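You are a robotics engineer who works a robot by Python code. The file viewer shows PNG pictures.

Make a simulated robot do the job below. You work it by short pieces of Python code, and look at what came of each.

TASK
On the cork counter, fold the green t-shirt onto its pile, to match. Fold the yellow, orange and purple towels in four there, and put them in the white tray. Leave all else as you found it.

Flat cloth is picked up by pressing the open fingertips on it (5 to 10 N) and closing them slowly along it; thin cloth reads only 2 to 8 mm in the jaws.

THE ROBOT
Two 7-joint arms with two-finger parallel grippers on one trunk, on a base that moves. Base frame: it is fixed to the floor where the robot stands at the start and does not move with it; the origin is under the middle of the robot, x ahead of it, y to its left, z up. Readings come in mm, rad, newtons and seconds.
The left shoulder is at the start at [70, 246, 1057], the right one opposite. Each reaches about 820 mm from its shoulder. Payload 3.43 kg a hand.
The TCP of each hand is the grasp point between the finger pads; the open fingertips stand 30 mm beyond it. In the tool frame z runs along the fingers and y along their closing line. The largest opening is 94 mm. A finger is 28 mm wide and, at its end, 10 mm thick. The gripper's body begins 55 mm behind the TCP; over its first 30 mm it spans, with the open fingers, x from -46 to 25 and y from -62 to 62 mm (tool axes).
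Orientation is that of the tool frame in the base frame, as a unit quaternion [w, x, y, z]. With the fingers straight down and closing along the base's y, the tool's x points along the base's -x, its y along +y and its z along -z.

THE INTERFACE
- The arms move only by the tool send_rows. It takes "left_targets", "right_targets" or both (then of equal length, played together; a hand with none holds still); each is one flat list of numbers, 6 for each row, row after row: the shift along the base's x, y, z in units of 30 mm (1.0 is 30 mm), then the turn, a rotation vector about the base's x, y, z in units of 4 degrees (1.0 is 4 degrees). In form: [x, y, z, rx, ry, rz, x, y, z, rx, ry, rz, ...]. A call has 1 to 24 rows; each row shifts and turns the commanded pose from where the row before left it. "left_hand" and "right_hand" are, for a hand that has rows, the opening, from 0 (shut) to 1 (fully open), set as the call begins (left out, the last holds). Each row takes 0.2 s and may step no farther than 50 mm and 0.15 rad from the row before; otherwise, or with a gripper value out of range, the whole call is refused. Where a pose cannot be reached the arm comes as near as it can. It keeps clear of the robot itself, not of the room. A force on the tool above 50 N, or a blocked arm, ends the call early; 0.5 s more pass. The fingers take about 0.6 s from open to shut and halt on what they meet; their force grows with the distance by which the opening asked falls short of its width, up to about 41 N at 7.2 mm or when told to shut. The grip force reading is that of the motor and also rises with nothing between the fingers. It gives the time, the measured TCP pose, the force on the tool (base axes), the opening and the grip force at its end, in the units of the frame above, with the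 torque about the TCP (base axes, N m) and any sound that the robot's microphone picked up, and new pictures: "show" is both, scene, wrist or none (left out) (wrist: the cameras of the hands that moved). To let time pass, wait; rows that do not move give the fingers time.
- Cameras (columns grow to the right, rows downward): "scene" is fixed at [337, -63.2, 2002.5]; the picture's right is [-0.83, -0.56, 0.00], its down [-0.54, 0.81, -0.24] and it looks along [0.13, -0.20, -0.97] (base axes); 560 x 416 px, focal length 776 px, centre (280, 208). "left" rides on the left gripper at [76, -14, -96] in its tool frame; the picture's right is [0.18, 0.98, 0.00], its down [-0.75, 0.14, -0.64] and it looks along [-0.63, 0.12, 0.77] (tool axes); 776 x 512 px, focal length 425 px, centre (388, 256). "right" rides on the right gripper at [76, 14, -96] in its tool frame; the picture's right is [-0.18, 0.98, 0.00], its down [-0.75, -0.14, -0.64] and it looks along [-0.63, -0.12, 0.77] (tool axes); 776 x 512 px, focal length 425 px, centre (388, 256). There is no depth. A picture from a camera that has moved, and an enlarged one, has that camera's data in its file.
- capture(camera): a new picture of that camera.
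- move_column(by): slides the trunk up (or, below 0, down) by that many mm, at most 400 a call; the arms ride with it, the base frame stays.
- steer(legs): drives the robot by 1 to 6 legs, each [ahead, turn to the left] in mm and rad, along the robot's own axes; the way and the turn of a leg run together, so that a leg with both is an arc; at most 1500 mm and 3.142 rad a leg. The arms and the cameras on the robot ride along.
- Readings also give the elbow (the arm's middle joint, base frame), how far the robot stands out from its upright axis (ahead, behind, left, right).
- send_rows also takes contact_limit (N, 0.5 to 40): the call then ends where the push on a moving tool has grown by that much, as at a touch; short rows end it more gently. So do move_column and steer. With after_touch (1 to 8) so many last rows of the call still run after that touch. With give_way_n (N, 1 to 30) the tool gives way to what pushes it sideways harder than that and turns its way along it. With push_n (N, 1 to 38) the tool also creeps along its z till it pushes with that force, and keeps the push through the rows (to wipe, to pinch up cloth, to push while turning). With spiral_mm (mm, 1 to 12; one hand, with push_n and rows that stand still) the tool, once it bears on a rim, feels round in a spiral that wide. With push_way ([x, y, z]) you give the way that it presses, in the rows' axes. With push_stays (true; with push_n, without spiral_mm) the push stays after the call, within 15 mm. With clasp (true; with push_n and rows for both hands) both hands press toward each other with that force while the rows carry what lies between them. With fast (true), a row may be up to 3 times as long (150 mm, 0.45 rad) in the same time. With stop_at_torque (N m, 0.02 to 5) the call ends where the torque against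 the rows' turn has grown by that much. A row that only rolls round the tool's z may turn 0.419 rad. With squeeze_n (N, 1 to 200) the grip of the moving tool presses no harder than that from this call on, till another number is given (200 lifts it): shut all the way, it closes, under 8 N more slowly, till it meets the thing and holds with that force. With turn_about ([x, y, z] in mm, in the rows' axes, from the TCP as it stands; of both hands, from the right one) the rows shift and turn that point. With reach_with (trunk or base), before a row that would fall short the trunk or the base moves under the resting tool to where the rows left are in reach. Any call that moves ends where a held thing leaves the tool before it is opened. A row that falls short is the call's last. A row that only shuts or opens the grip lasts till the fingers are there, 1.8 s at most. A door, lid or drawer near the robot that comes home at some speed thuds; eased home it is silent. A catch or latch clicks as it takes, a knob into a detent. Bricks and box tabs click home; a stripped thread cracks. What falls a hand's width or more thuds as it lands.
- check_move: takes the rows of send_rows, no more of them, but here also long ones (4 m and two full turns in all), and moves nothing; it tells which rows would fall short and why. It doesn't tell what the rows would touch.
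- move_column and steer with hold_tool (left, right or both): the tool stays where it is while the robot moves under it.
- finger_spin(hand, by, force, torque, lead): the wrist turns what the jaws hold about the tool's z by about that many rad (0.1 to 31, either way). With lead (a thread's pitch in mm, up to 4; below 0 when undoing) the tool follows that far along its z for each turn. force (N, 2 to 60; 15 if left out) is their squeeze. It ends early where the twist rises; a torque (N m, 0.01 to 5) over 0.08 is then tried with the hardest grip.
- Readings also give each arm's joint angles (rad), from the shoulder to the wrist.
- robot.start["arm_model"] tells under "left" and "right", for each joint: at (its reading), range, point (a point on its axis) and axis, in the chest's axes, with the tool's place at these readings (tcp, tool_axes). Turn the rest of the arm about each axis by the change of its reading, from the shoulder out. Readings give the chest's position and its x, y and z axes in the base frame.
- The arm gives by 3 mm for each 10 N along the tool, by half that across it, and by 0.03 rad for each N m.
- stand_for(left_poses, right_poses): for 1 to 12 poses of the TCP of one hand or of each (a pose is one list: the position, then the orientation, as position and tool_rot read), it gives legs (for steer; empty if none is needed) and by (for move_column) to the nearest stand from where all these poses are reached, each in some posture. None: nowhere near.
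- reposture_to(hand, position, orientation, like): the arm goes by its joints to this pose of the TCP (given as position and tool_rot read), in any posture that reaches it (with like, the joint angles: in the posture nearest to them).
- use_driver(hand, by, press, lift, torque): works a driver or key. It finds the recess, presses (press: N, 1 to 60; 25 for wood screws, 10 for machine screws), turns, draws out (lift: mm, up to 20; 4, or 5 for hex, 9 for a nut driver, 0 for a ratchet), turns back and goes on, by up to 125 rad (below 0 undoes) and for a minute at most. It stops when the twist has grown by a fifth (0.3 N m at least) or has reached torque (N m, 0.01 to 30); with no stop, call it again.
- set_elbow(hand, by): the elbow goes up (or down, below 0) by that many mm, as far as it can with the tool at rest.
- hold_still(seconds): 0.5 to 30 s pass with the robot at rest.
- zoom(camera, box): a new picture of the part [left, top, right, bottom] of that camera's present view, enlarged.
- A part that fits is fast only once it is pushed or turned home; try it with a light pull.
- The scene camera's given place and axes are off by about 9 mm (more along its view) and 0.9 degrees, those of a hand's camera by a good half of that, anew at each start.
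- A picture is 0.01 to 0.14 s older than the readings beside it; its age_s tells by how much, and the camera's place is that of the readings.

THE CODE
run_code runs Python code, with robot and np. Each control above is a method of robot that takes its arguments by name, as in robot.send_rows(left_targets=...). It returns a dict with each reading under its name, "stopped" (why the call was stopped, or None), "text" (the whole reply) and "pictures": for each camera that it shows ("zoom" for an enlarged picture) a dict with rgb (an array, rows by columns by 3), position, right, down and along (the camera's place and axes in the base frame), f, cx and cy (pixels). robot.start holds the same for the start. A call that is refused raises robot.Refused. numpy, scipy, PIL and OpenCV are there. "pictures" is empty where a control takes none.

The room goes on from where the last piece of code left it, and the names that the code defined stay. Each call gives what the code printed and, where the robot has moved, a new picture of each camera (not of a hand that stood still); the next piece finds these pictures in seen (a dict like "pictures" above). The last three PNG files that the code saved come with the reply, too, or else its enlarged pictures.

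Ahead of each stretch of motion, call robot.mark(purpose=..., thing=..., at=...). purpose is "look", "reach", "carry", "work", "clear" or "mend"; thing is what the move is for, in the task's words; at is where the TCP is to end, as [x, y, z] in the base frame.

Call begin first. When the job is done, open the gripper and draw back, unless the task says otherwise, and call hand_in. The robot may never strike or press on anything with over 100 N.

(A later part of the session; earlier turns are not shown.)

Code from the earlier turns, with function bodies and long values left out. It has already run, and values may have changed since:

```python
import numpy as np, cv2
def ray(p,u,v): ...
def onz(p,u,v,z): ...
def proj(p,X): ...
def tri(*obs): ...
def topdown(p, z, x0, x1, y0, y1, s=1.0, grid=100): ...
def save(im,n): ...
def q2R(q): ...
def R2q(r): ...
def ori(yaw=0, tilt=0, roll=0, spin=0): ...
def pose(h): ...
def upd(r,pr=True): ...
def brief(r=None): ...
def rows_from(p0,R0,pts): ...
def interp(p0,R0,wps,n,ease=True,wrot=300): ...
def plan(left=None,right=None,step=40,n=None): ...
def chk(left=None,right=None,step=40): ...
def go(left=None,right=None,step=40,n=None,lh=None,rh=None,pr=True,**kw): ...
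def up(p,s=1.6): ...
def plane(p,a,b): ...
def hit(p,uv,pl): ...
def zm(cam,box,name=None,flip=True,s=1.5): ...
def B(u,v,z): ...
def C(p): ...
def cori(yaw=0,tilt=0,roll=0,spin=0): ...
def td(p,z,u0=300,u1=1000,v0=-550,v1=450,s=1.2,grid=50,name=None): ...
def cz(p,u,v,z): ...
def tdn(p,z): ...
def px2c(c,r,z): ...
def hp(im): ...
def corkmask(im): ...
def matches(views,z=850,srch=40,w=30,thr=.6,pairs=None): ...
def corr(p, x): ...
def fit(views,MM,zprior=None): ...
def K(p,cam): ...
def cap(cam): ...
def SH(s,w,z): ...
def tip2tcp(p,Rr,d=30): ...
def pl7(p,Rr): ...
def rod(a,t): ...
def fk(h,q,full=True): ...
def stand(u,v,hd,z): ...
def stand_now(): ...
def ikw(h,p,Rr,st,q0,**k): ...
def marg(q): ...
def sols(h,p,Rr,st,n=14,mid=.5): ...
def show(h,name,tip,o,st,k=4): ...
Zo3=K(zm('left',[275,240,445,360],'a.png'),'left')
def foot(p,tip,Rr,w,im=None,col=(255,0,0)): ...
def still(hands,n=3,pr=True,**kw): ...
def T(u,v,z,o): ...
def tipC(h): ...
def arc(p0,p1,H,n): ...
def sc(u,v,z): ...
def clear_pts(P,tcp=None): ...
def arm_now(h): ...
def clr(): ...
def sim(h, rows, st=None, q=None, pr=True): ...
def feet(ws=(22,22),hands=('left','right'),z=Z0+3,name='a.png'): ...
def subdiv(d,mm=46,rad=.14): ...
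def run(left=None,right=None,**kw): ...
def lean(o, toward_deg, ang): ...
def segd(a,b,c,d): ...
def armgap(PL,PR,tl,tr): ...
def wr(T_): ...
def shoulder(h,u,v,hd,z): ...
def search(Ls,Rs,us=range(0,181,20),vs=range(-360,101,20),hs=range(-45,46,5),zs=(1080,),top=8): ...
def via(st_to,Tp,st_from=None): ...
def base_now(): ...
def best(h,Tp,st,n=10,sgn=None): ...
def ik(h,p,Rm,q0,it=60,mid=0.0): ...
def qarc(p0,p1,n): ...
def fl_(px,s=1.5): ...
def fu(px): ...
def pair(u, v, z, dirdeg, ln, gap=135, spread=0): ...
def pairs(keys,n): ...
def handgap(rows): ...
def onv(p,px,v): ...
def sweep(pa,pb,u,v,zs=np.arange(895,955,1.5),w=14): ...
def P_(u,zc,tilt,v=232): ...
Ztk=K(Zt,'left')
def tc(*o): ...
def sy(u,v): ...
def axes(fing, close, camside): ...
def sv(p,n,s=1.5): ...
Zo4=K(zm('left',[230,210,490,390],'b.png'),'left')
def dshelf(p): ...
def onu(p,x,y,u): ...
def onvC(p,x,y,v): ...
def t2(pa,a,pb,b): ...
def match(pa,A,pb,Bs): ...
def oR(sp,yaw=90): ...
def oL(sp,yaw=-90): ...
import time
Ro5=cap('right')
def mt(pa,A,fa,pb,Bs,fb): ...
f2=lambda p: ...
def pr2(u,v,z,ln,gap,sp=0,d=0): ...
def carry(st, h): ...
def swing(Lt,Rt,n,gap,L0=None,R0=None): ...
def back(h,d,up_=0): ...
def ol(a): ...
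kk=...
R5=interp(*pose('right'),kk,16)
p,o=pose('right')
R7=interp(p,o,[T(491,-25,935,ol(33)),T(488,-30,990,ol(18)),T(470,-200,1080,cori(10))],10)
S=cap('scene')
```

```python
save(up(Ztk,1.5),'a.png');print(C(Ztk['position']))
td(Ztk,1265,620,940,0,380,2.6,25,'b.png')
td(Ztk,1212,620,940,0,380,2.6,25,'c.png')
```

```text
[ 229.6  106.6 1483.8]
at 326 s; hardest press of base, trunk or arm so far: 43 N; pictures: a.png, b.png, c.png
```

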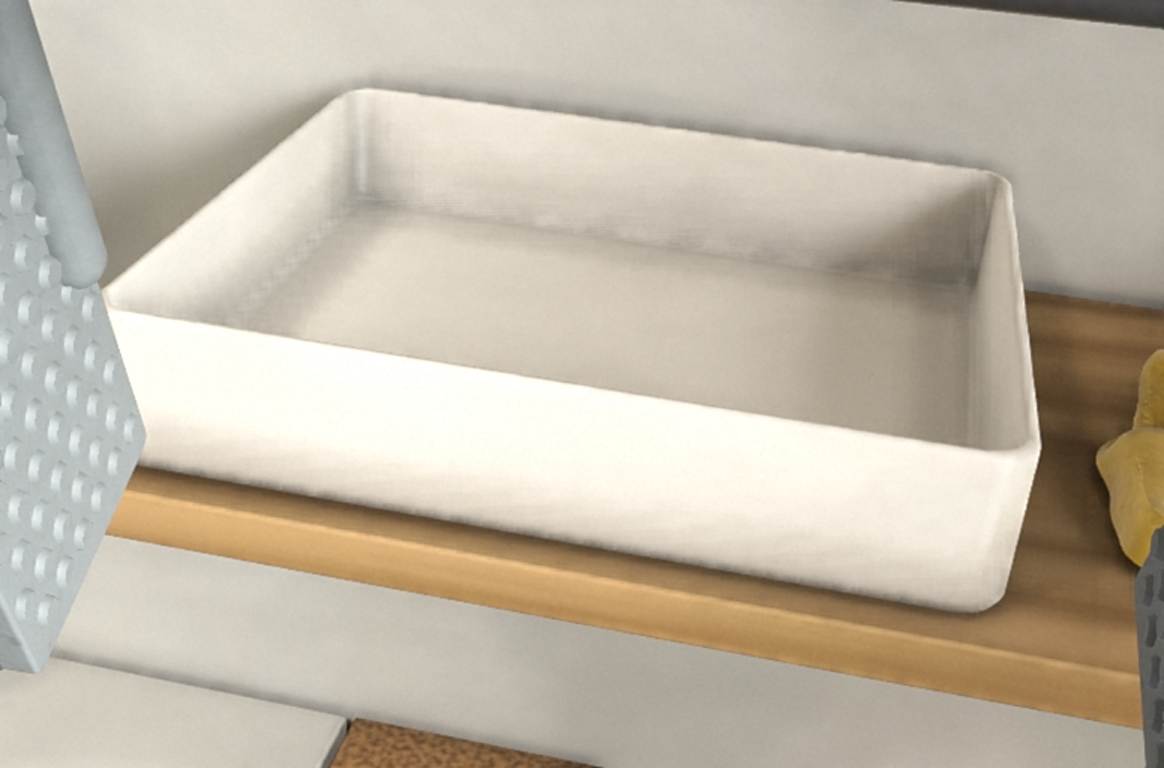

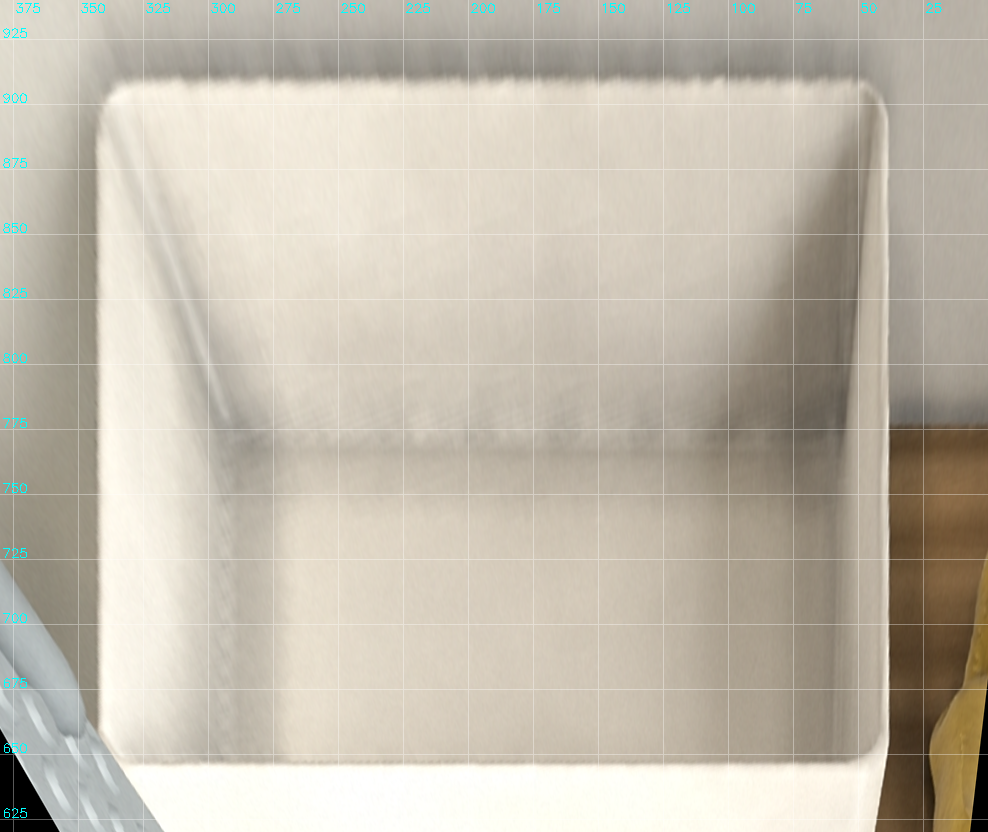

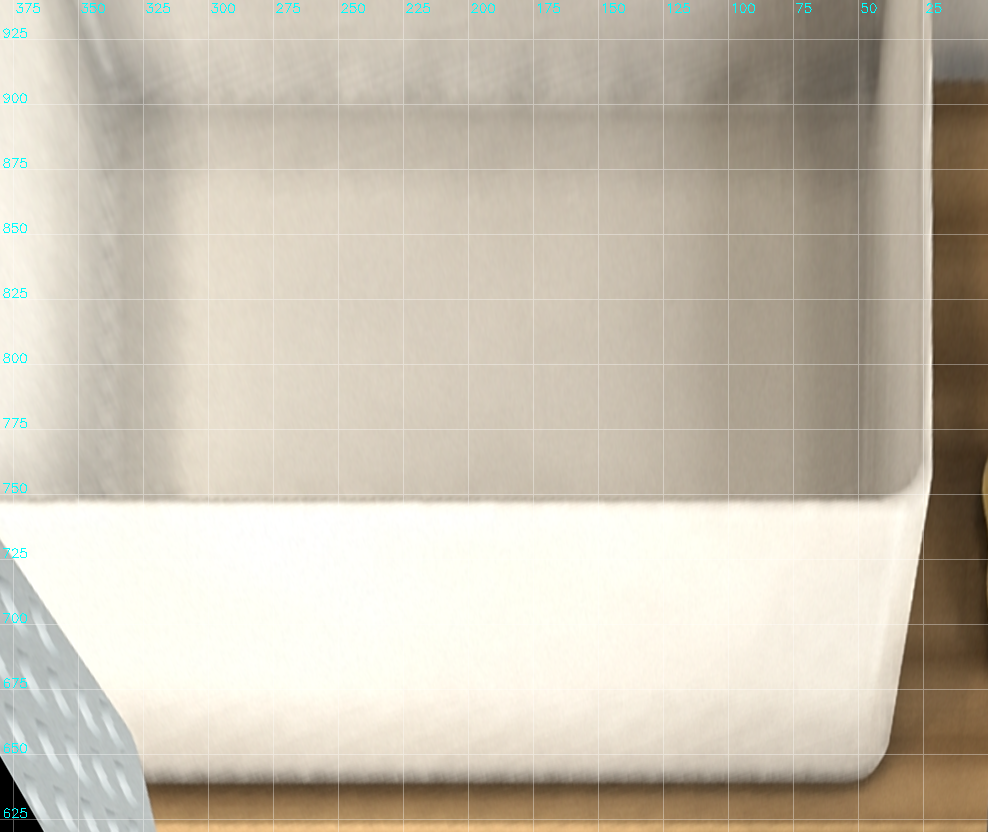

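```python
print(C(Zo3['position']),C(Zo4['position']),C(Ro5['position']))
print('corner',t2(Zo3,(230,592),Zo4,(743,666)))
print('curl',t2(Zo3,(318,585),Zo4,(833,555)),t2(Zo3,(325,532),Zo4,(725,497)))
td(Ro5,1230,640,900,-470,-200,3.5,25,'a.png')
save(up(Zo4,1.5),'b.png')
```

```text
[ 249.3  -49.6 1483.3] [ 663.4  -11.2 1445.8] [ 403.8 -502.9 1573.5]
corner (array([ 750.7, -244.1, 1205.3]), array([0., 0.]))
curl (array([ 728.8, -255.7, 1216. ]), array([0.2, 0.2])) (array([ 745.3, -265.9, 1223.2]), array([3.8, 3.8]))
at 326 s; hardest press of base, trunk or arm so far: 43 N; pictures: a.png, b.png
```

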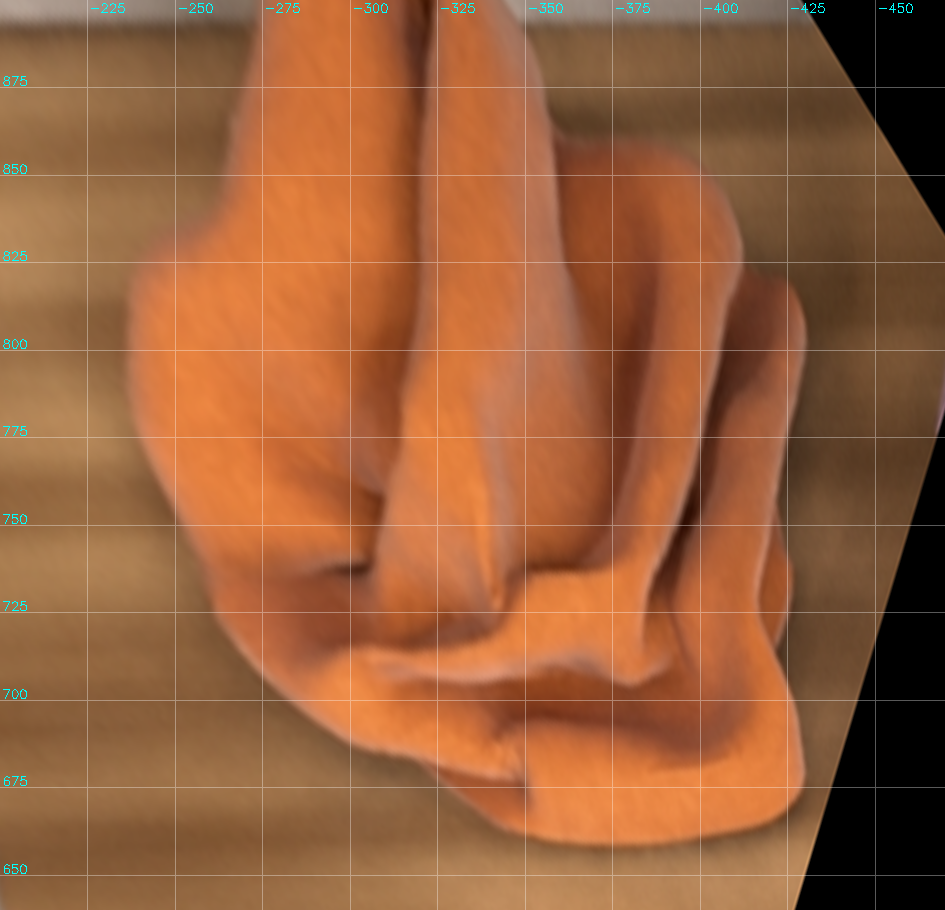

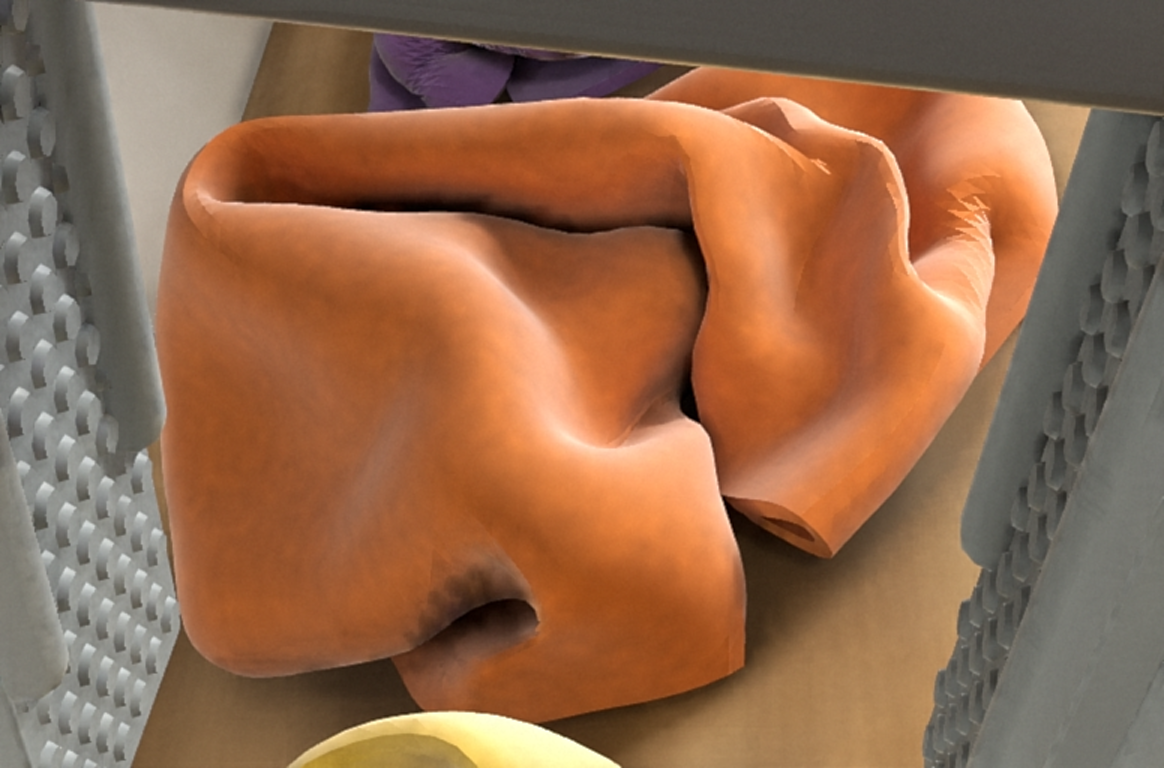

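```python
stP=stand(8.4,-45.3,-9,1253)
def oP(az,ln):  # closing along azimuth az; wrist leans toward az; camera 90 deg to the left of az
    return lean(cori(az-90),az,ln)
print(C(oP(-90,18).apply([1,0,0])),C(oP(-90,18).apply([0,1,0])),C(oP(-180,65).apply([1,0,0])))
Lc=via(stand_now(),pose('left'),stP);Rc=via(stand_now(),pose('right'),stP)
A=interp(*Lc,[T(470,-100,990,oP(-50,10)),T(483,-195,915,oP(-90,17)),T(483,-195,872,oP(-90,17))],16)
q=sim('left',A,stP);print(handgap(A))
Bq=interp(*A[-1],[T(485,-160,980,oP(-90,12)),T(485,-80,1100,oP(-100,10)),T(490,20,1280,oP(-150,25)),T(540,117,1480,oP(-180,55))],22)
q=sim('left',Bq,stP,q);print(handgap(Bq))
Cq=interp(*Bq[-1],[T(680,117,1478,oP(-180,68)),T(800,117,1440,oP(-180,68)),T(850,117,1410,oP(-180,65)),T(790,117,1345,oP(-180,52)),T(735,117,1295,oP(-180,38)),T(692,117,1266,oP(-180,28))],20)
q=sim('left',Cq,stP,q);print(handgap(Cq))
Rq=interp(*Rc,[T(470,-330,1250,lean(cori(30),180,25)),T(560,-300,1340,lean(cori(45),185,40))],16);sim('right',Rq,stP);print(handgap(Rq))
```

```text
[ 1. -0. -0.] [-0.  -1.  -0.3] [ 0. -1. -0.]
left err 0 margin 0.11 gaps [121, 116, 111, 107, 103, 97, 91, 87, 85, 86, 88, 91, 97, 104, 117, 127] elbow end [ 351.   36. 1172.] [1.28, -0.29, 1.4, 0.75, 0.72, 1.94, 0.62]
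hand: shelf gap 67, lowest z 935
left err 0 margin 0.18 gaps [117, 103, 95, 95, 98, 100, 104, 115, 130, 146, 164, 183, 202, 222, 225, 221, 218, 212, 203, 195, 189, 185] elbow end [ 254.  378. 1423.] [2.59, 0.91, 1.48, 1.8, 0.86, 2.0, -1.25]
hand: shelf gap 45, lowest z 954
left err 0 margin 0.4 gaps [174, 154, 135, 117, 102, 90, 83, 80, 77, 75, 80, 89, 96, 104, 113, 117, 123, 128, 133, 137] elbow end [ 344.  328. 1367.] [2.1, 0.74, 1.39, 1.37, 1.02, 1.78, -1.35]
hand: shelf gap 70, lowest z 1311
right err 0 margin 0.49 gaps [165, 172, 179, 188, 197, 207, 218, 228, 239, 250, 251, 243, 230, 218, 206, 199] elbow end [ 182. -516. 1385.] [2.22, 0.82, 1.5, 1.7, -1.02, -1.62, 0.46]
hand: shelf gap 153, lowest z 1174
at 326 s; hardest press of base, trunk or arm so far: 43 N; pictures: none, as the robot has not moved
```

```python
robot.mark(purpose='reach',thing='yellow towel',at=T(483,-195,872,oP(-90,17))[0].round().tolist())
r=robot.steer(legs=[[0,np.radians(-10.5-base_now()[2])]]);upd(r,False);print(base_now())
A=interp(*pose('left'),[T(470,-90,1000,oP(-50,10)),T(483,-197,925,oP(-90,17))],15)
Rq=interp(*pose('right'),[T(460,-340,1250,lean(cori(30),180,25)),T(560,-300,1340,lean(cori(45),185,40))],15)
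sim('left',A);sim('right',Rq);print(handgap(A),handgap(Rq))
if run(A,Rq,check=True):
    r=run(A,Rq,lh=62/94,rh=60/94);clr()
    Lp=cap('left');im=foot(Lp,B(483,-195,873),oP(-90,17),62);save(cv2.resize(im,None,fx=1.5,fy=1.5),'b.png')
```

```text
(np.float64(7.068155687707213), np.float64(-45.26998094956891), np.float64(-10.52681552815701), np.float64(1252.2))
left err 0 margin 0.19 gaps [117, 112, 108, 105, 101, 97, 92, 87, 85, 86, 87, 90, 94, 100, 104] elbow end [ 374.   48. 1209.] [1.44, -0.21, 1.36, 0.92, 0.84, 2.0, 0.66]
right err 0 margin 0.48 gaps [173, 180, 189, 199, 209, 220, 231, 243, 255, 258, 250, 236, 221, 207, 199] elbow end [ 178. -512. 1387.] [2.21, 0.77, 1.51, 1.66, -1.02, -1.61, 0.45]
hand: shelf gap 62, lowest z 988 hand: shelf gap 162, lowest z 1174
15 every row is in reach
t 331.2 stopped: None | sound: None
  l [ 437.6 -289.7  952.5] F [ 0.3 -0.5  0.4] w 61.9 g 0.0 elb [ 375.9  -22.  1212.1] j [1.45, -0.21, 1.34, 0.92, 0.88, 1.99, 0.68]
  r [ 477.3 -394.4 1363.7] F [-0.8 -0.9  1. ] w 60.3 g 0.0 elb [  81. -533. 1391.] j [2.24, 0.77, 1.48, 1.66, -1.0, -1.6, 0.44]
  tips [ 483.  -196.2  923.8] [ 560.3 -299.2 1340.7]
   left elbow [ 374.   47. 1212.] wrist [ 483. -261. 1134.] shelf gap [203. 105. 107.]
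   right elbow [ 177. -509. 1391.] wrist [ 420. -310. 1510.] shelf gap [436. 198. 198.]
at 331 s; hardest press of base, trunk or arm so far: 43 N; pictures: scene, right, left, b.png
```

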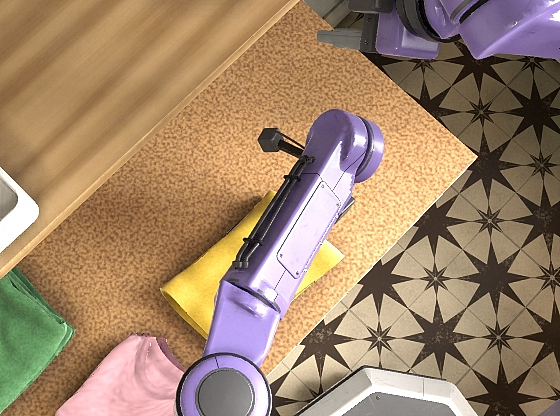

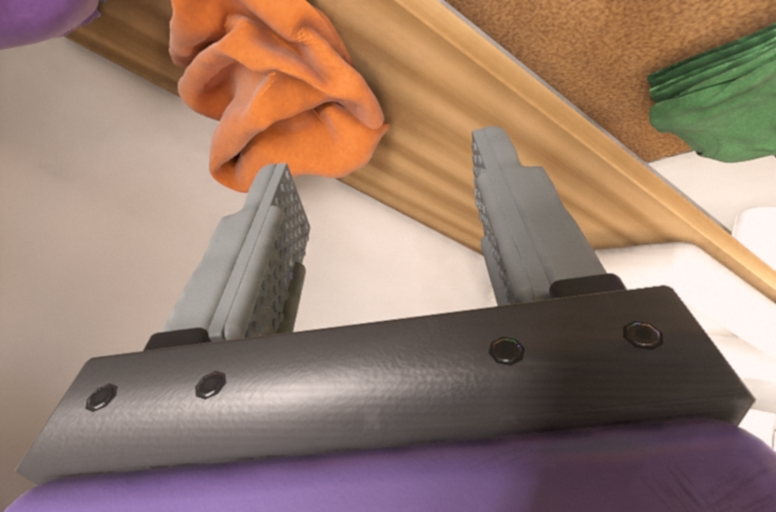

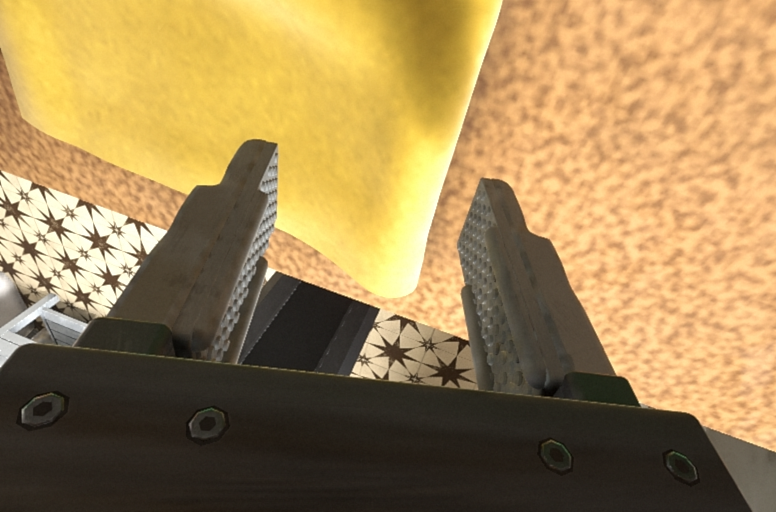

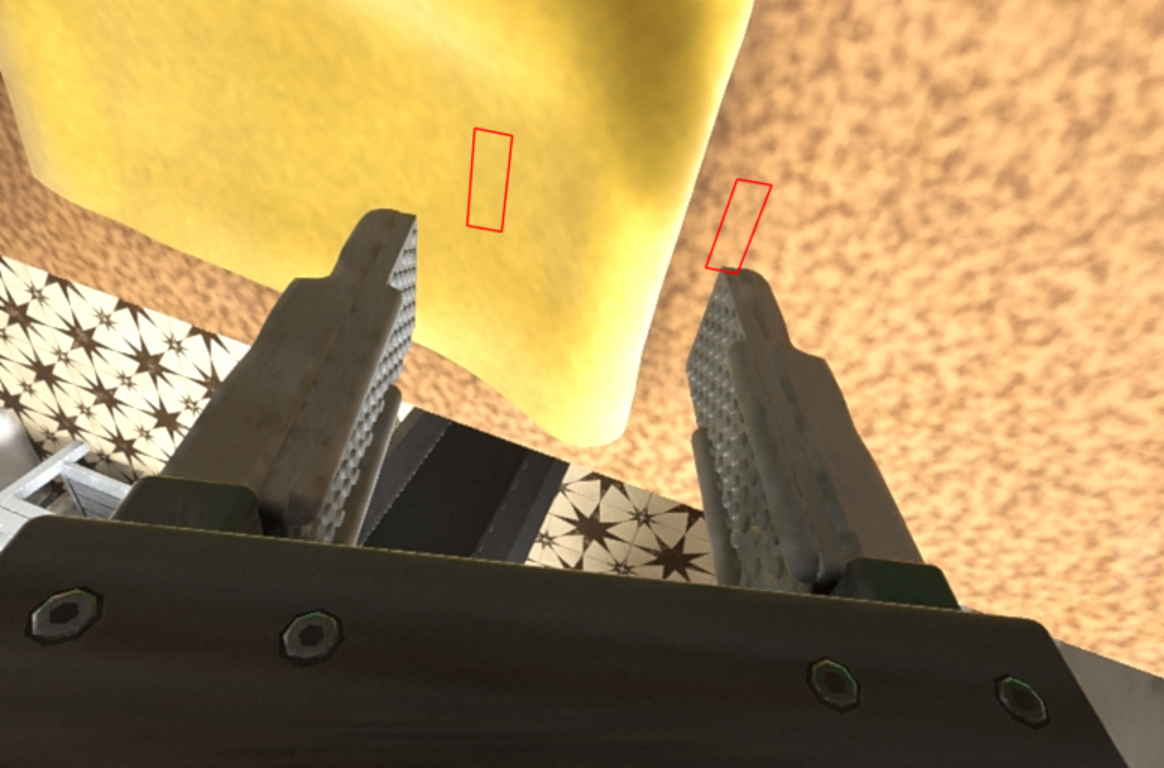

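```python
oK=oP(-90,14)
r=run(interp(*pose('left'),[T(482,-192,893,oK),T(482,-188,871,oK)],4))
p,o=pose('left')
r=run([(p+[0,0,-d],o) for d in (0,0.8,1.8,2.8,3.6,4)],lh=0,squeeze_n=25)
Lp=K(zm('left',[150,0,630,320],'b.png',flip=False),'left')
```

```text
t 332.5 stopped: None | sound: None
  l [ 438.2 -279.9  900.5] F [ 0.4 -1.1  1. ] w 61.9 g 0.0 elb [ 381.   -6. 1181.] j [1.34, -0.15, 1.35, 0.95, 0.85, 1.84, 0.75]
  r [ 477.2 -394.8 1363.4] F [-0.3 -1.1  1.2] w 60.3 g 0.1 elb [  81. -534. 1391.] j [2.24, 0.77, 1.48, 1.66, -1.01, -1.6, 0.44]
  tips [ 481.8 -188.2  871.4] [ 560.3 -299.7 1340.4]
t 335.7 stopped: None | sound: None
  l [ 437.7 -280.1  900.6] F [0.9 0.4 9.3] w 11.8 g 23.1 elb [ 380.   -8. 1181.] j [1.34, -0.16, 1.35, 0.94, 0.85, 1.84, 0.75]
  r [ 476.5 -394.  1363.8] F [-0.2 -1.2  1.1] w 60.3 g 0.0 elb [  81. -534. 1391.] j [2.24, 0.77, 1.48, 1.66, -1.01, -1.6, 0.44]
  tips [ 481.5 -188.4  871.5] [ 559.5 -299.  1340.8]
at 336 s; hardest press of base, trunk or arm so far: 43 N; pictures: scene, left, b.png
```

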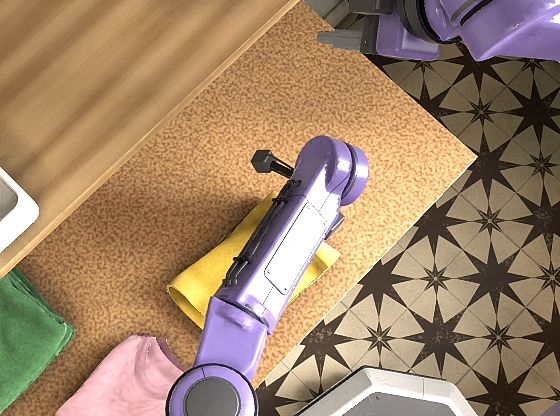

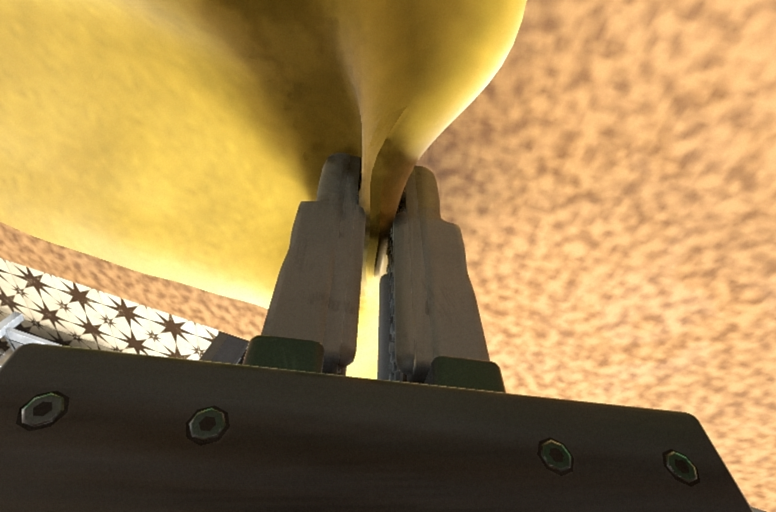

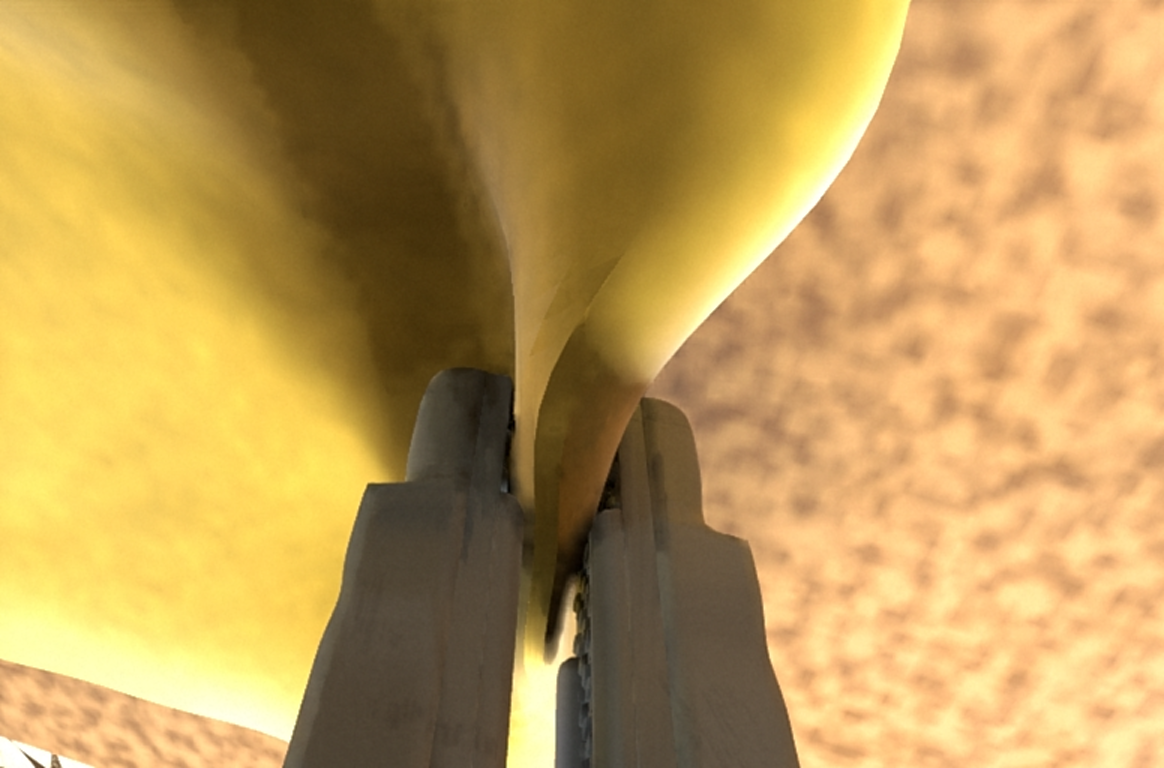

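```python
Bq=interp(*pose('left'),[T(481,-165,950,oP(-90,13)),T(478,-110,1040,oP(-95,12)),T(472,-50,1140,oP(-115,14)),T(480,20,1270,oP(-150,25))],15)
sim('left',Bq);print(handgap(Bq))
robot.mark(purpose='carry',thing='yellow towel',at=T(692,117,1266,oP(-180,28))[0].round().tolist())
if run(Bq,check=True):
    r=run(Bq);time.sleep(1)
    Lp=K(zm('left',[100,0,680,380],'b.png',flip=True),'left')
    Zs=K(zm('scene',[60,170,360,400],'c.png',flip=False,s=2),'scene')
    save(up(cap('right'),1.5),'a.png')
```

```text
left err 0 margin 0.29 gaps [118, 105, 100, 101, 105, 108, 116, 130, 147, 164, 182, 200, 219, 239, 237] elbow end [ 323.  298. 1428.] [2.37, 0.63, 1.36, 1.9, 1.05, 2.23, -0.5]
hand: shelf gap 54, lowest z 957
15 every row is in reach
t 339.3 stopped: None | sound: None
  l [ 464.   -71.6 1292.7] F [ 0.1 -1.1 -1.1] w 10.5 g 21.7 elb [ 373.  235. 1426.] j [2.37, 0.64, 1.36, 1.92, 1.05, 2.23, -0.48]
  r [ 477.4 -394.6 1363.3] F [ 0.  -0.7  1.5] w 60.3 g 0.1 elb [  83. -535. 1387.] j [2.21, 0.77, 1.5, 1.66, -1.01, -1.61, 0.45]
  tips [ 480.2   20.5 1265.5] [ 560.5 -299.4 1340.3]
at 341 s; hardest press of base, trunk or arm so far: 43 N; pictures: scene, left, b.png, c.png, a.png
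```

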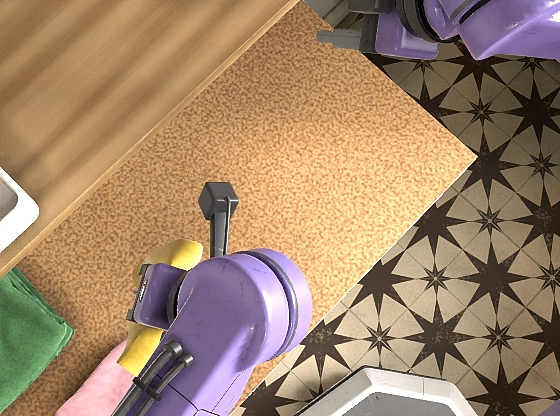

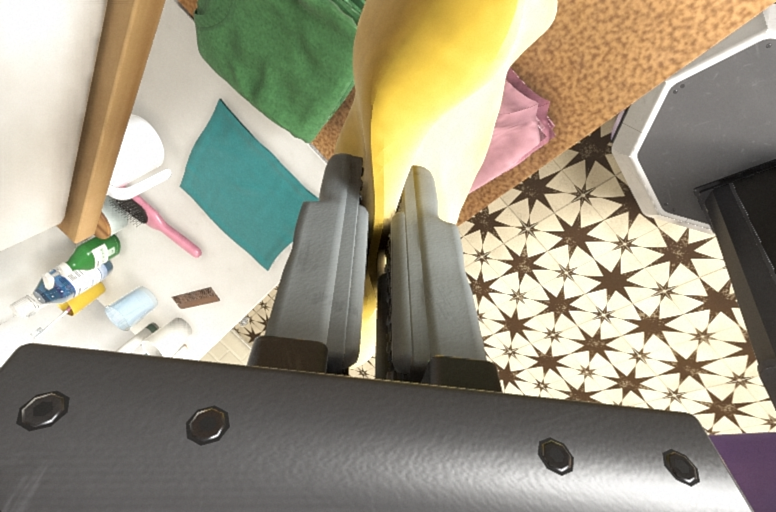

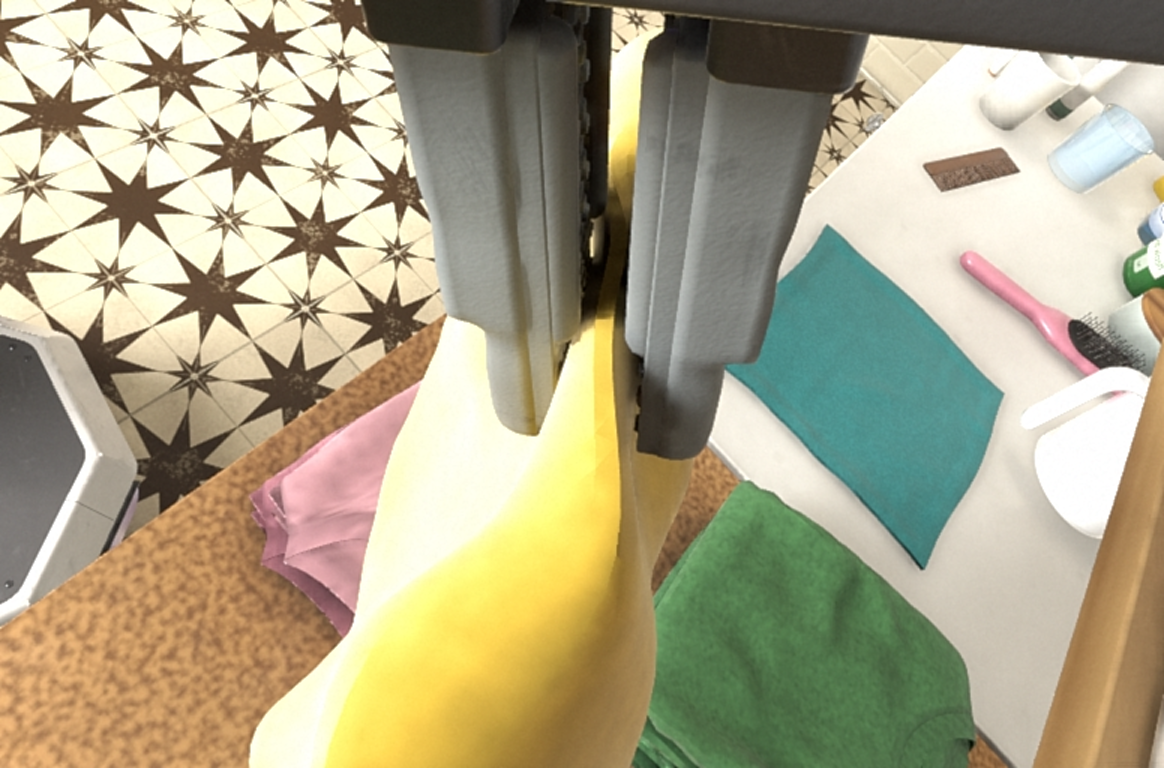

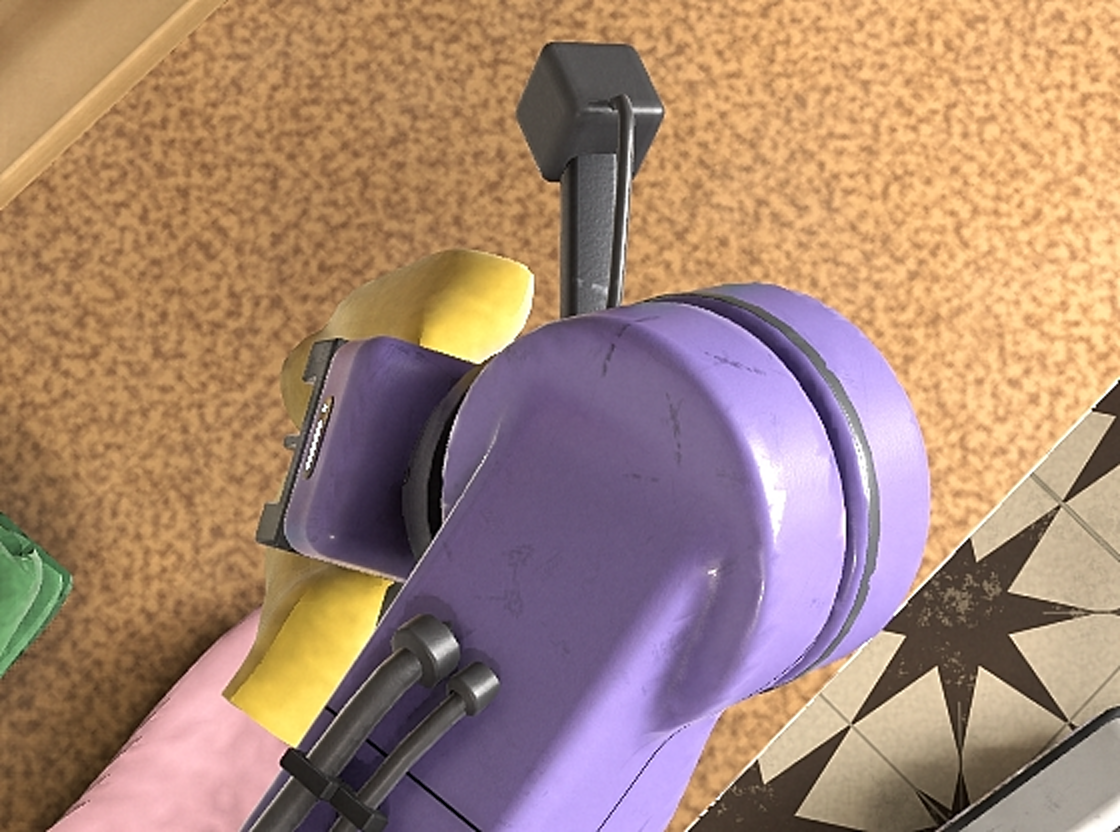

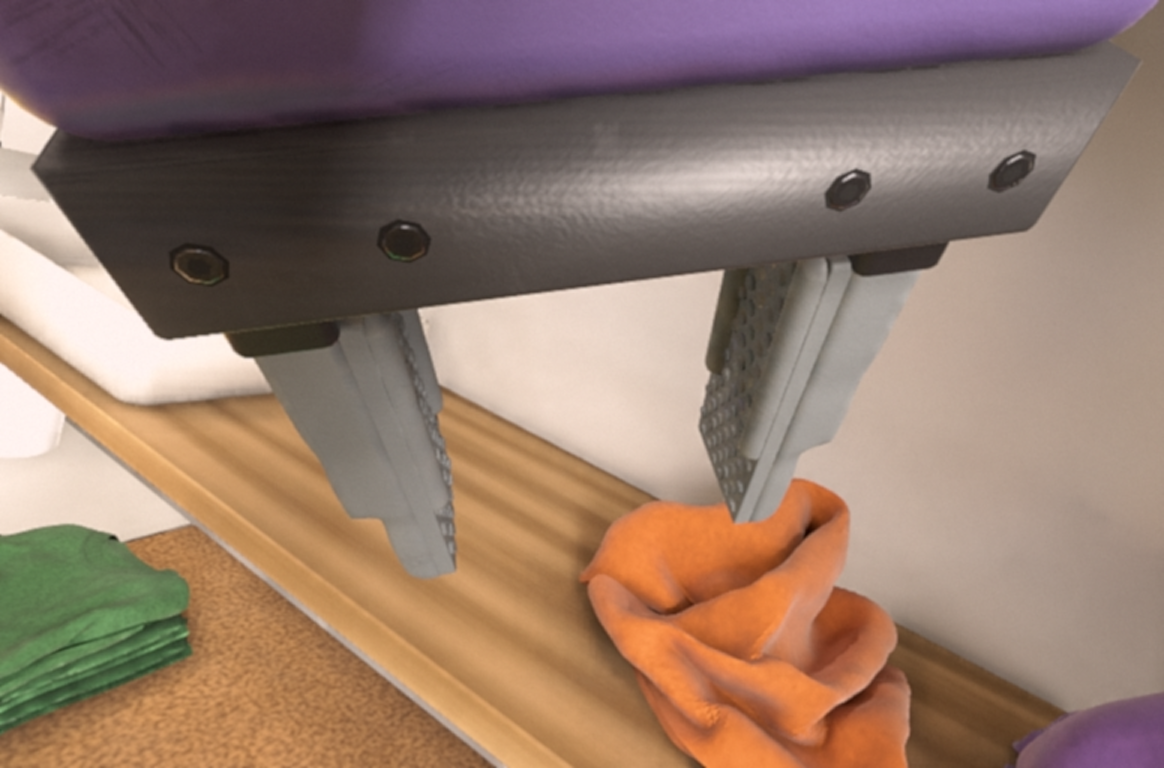

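```python
Bq=interp(*pose('left'),[T(500,90,1420,oP(-175,45)),T(570,118,1488,oP(-180,62))],12)
sim('left',Bq);print(handgap(Bq))
if run(Bq,check=True):
    r=run(Bq);clr();time.sleep(1.5)
    Lp=cap('left');save(up(Lp,1.5),'a.png')
```

```text
left err 0 margin 0.27 gaps [238, 236, 235, 234, 229, 224, 220, 213, 202, 190, 177, 170] elbow end [ 257.  381. 1419.] [2.64, 0.94, 1.38, 1.83, 0.84, 1.83, -1.16]
hand: shelf gap 122, lowest z 1325
12 every row is in reach
t 343.9 stopped: None | sound: None
  l [ 556.9   17.2 1502.2] F [-0.5  1.4 -3.4] w 10.2 g 23.3 elb [ 322.  328. 1419.] j [2.63, 0.95, 1.39, 1.83, 0.84, 1.83, -1.17]
  r [ 477.6 -394.5 1363.3] F [-0.3 -0.6  1.7] w 60.3 g 0.1 elb [  83. -535. 1388.] j [2.21, 0.77, 1.5, 1.66, -1.02, -1.61, 0.45]
  tips [ 570.9  118.3 1488. ] [ 560.7 -299.3 1340.3]
   left elbow [ 258.  381. 1419.] wrist [ 377.  119. 1592.] shelf gap [375. 207. 169.]
   right elbow [ 179. -511. 1388.] wrist [ 420. -310. 1509.] shelf gap [432. 198. 199.]
at 346 s; hardest press of base, trunk or arm so far: 43 N; pictures: scene, left, a.png
```

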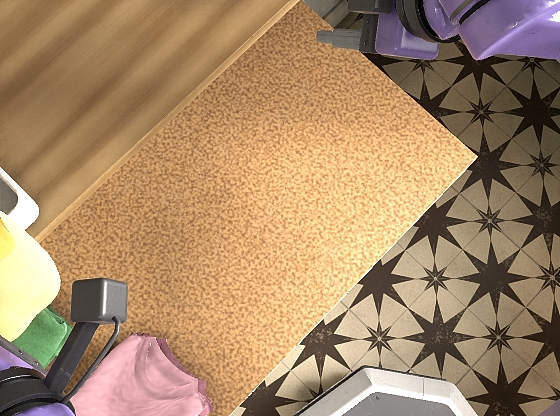

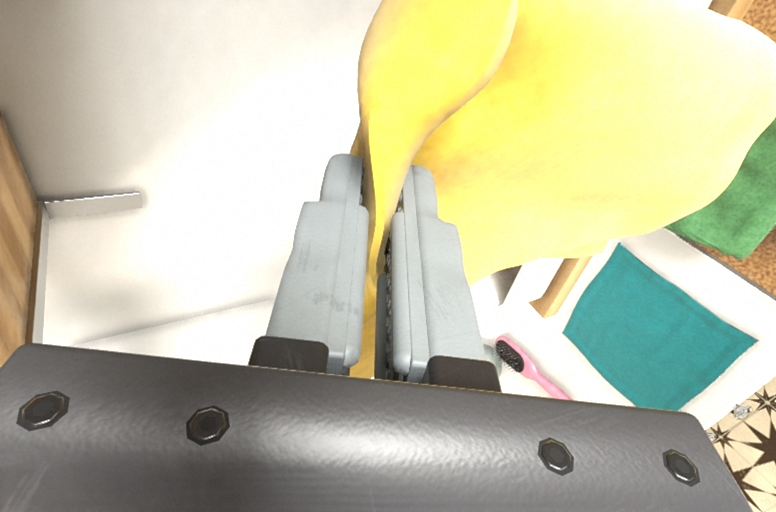

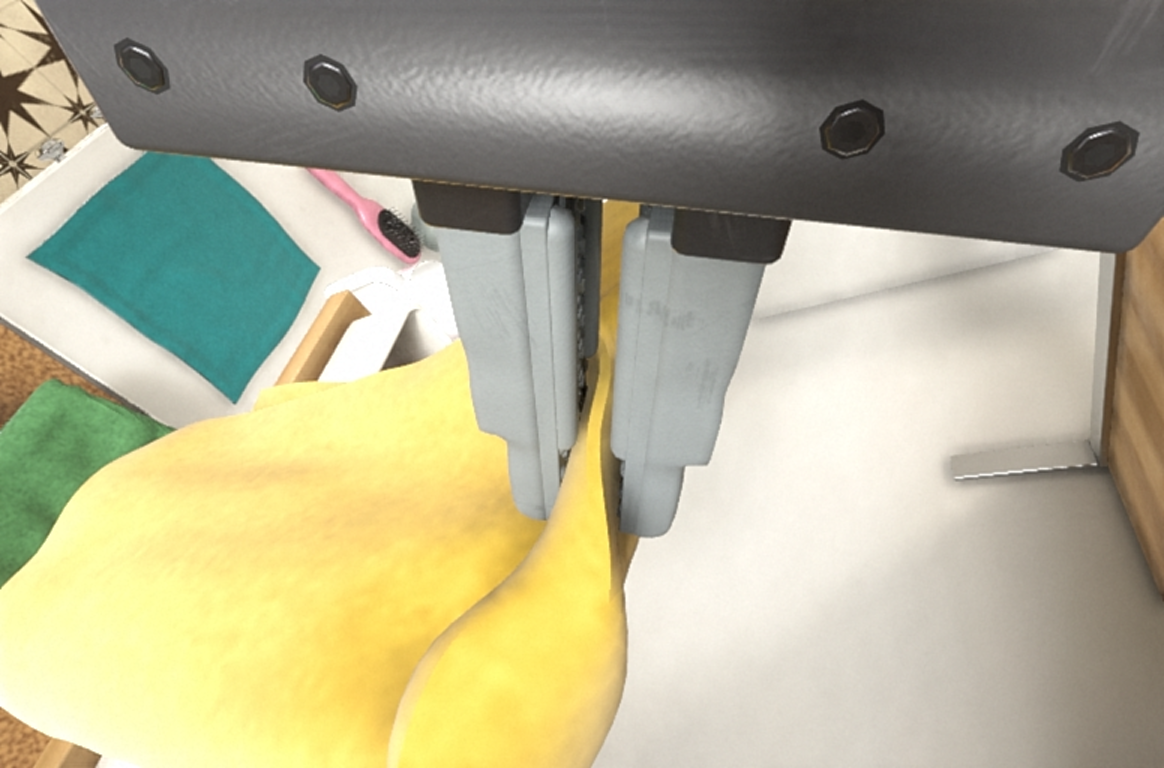

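```python
for px in ((775,118),(730,180),(665,228),(600,243),(470,284),(770,35),(720,12),(606,247)):
    print(px,[onu(Lp,*px,u).round().tolist() for u in (560,580,600)])
Za=K(zm('left',[450,0,776,300],'a.png',flip=False),'left')
Zs=K(zm('scene',[0,160,200,400],'c.png',flip=False,s=2),'scene')
```

```text
(775, 118) [[560.0, 94.0, 1251.0], [580.0, 105.0, 1186.0], [600.0, 116.0, 1120.0]]
(730, 180) [[560.0, 134.0, 1246.0], [580.0, 153.0, 1180.0], [600.0, 172.0, 1114.0]]
(665, 228) [[560.0, 162.0, 1286.0], [580.0, 188.0, 1229.0], [600.0, 213.0, 1171.0]]
(600, 243) [[560.0, 160.0, 1350.0], [580.0, 185.0, 1306.0], [600.0, 210.0, 1262.0]]
(470, 284) [[560.0, 165.0, 1437.0], [580.0, 191.0, 1412.0], [600.0, 217.0, 1387.0]]
(770, 35) [[560.0, 56.0, 1319.0], [580.0, 59.0, 1269.0], [600.0, 62.0, 1218.0]]
(720, 12) [[560.0, 52.0, 1367.0], [580.0, 53.0, 1327.0], [600.0, 55.0, 1286.0]]
(606, 247) [[560.0, 165.0, 1341.0], [580.0, 191.0, 1295.0], [600.0, 217.0, 1250.0]]
at 346 s; hardest press of base, trunk or arm so far: 43 N; pictures: a.png, c.png
```

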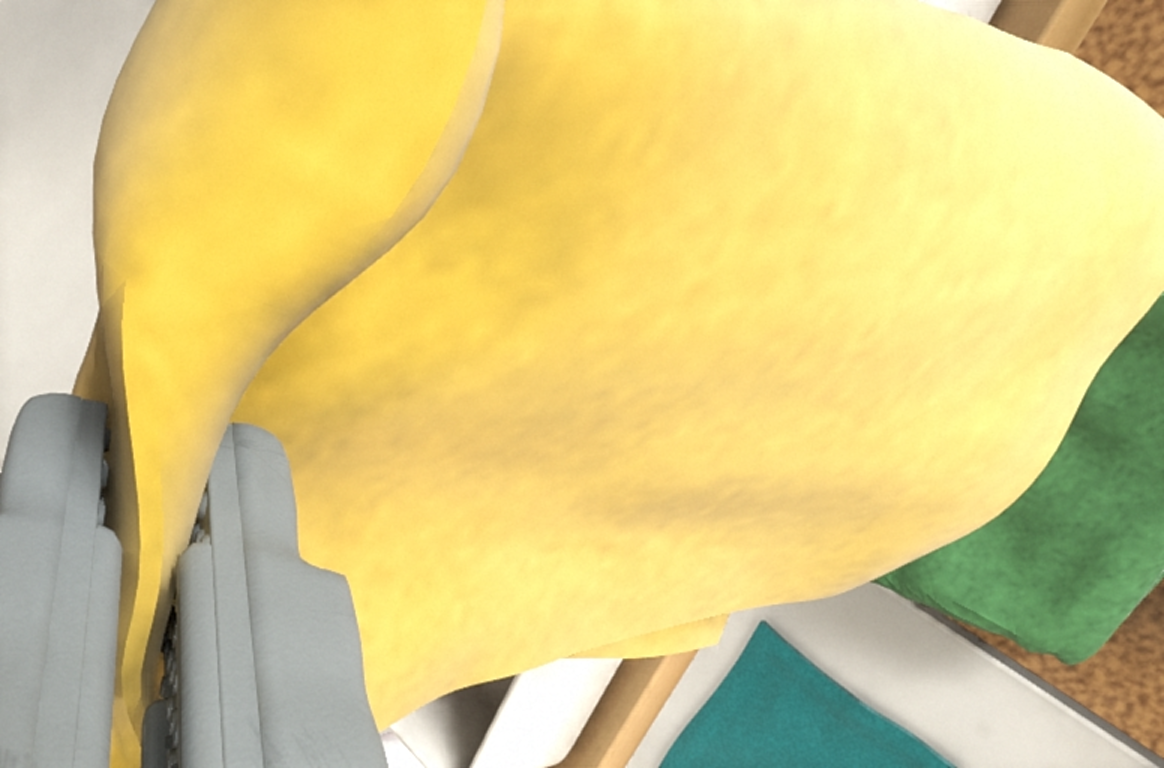

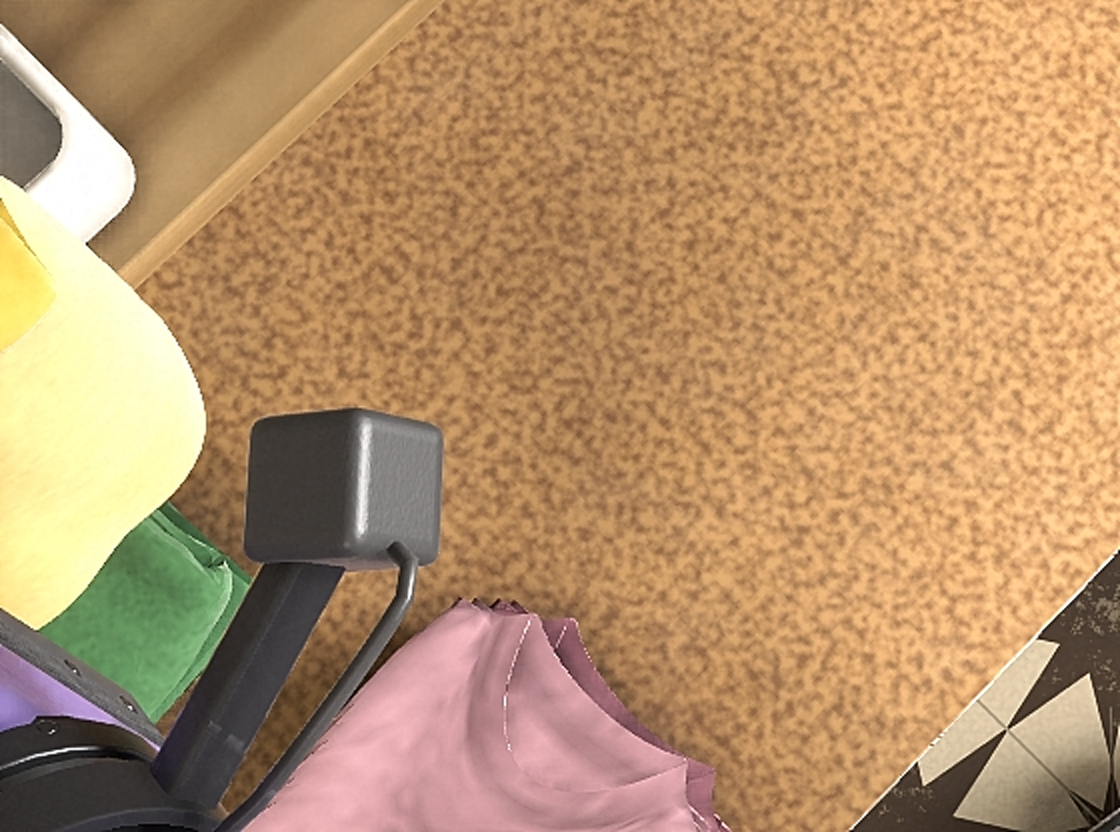

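```python
oVw=oR(60,72)
Rq=interp(*pose('right'),[T(520,-340,1370,oVw)],9);sim('right',Rq);print(handgap(Rq))
robot.mark(purpose='look',thing='yellow towel',at=Rq[-1][0].round().tolist())
if run(None,Rq,check=True):
    r=run(None,Rq,rh=1.0)
    Rp=cap('right');c=proj(Rp,B(650,118,1370));print(c)
    Za=K(zm('right',[max(0,int(c[0]-190)),max(0,int(c[1]-130)),int(c[0]+190),int(c[1]+130)],'a.png'),'right')
```

```text
right err 0 margin 0.76 gaps [197, 196, 195, 193, 191, 188, 186, 184, 184] elbow end [ 169. -548. 1317.] [1.87, 0.95, 1.8, 1.29, -0.12, -1.74, -0.35]
hand: shelf gap 174, lowest z 1337
9 every row is in reach
t 348.6 stopped: None | sound: None
  l [ 556.6   16.8 1502.2] F [-0.5  2.3 -3.5] w 10.2 g 23.7 elb [ 322.  327. 1419.] j [2.64, 0.94, 1.39, 1.82, 0.84, 1.83, -1.17]
  r [ 436.2 -452.5 1385.3] F [ 0.  -0.3  4.3] w 94.0 g 0.0 elb [  65. -570. 1316.] j [1.88, 0.95, 1.8, 1.29, -0.11, -1.74, -0.35]
  tips [ 570.6  117.8 1488. ] [ 519.3 -340.6 1370.5]
[425.4 176.9]
at 349 s; hardest press of base, trunk or arm so far: 43 N; pictures: scene, right, a.png
```

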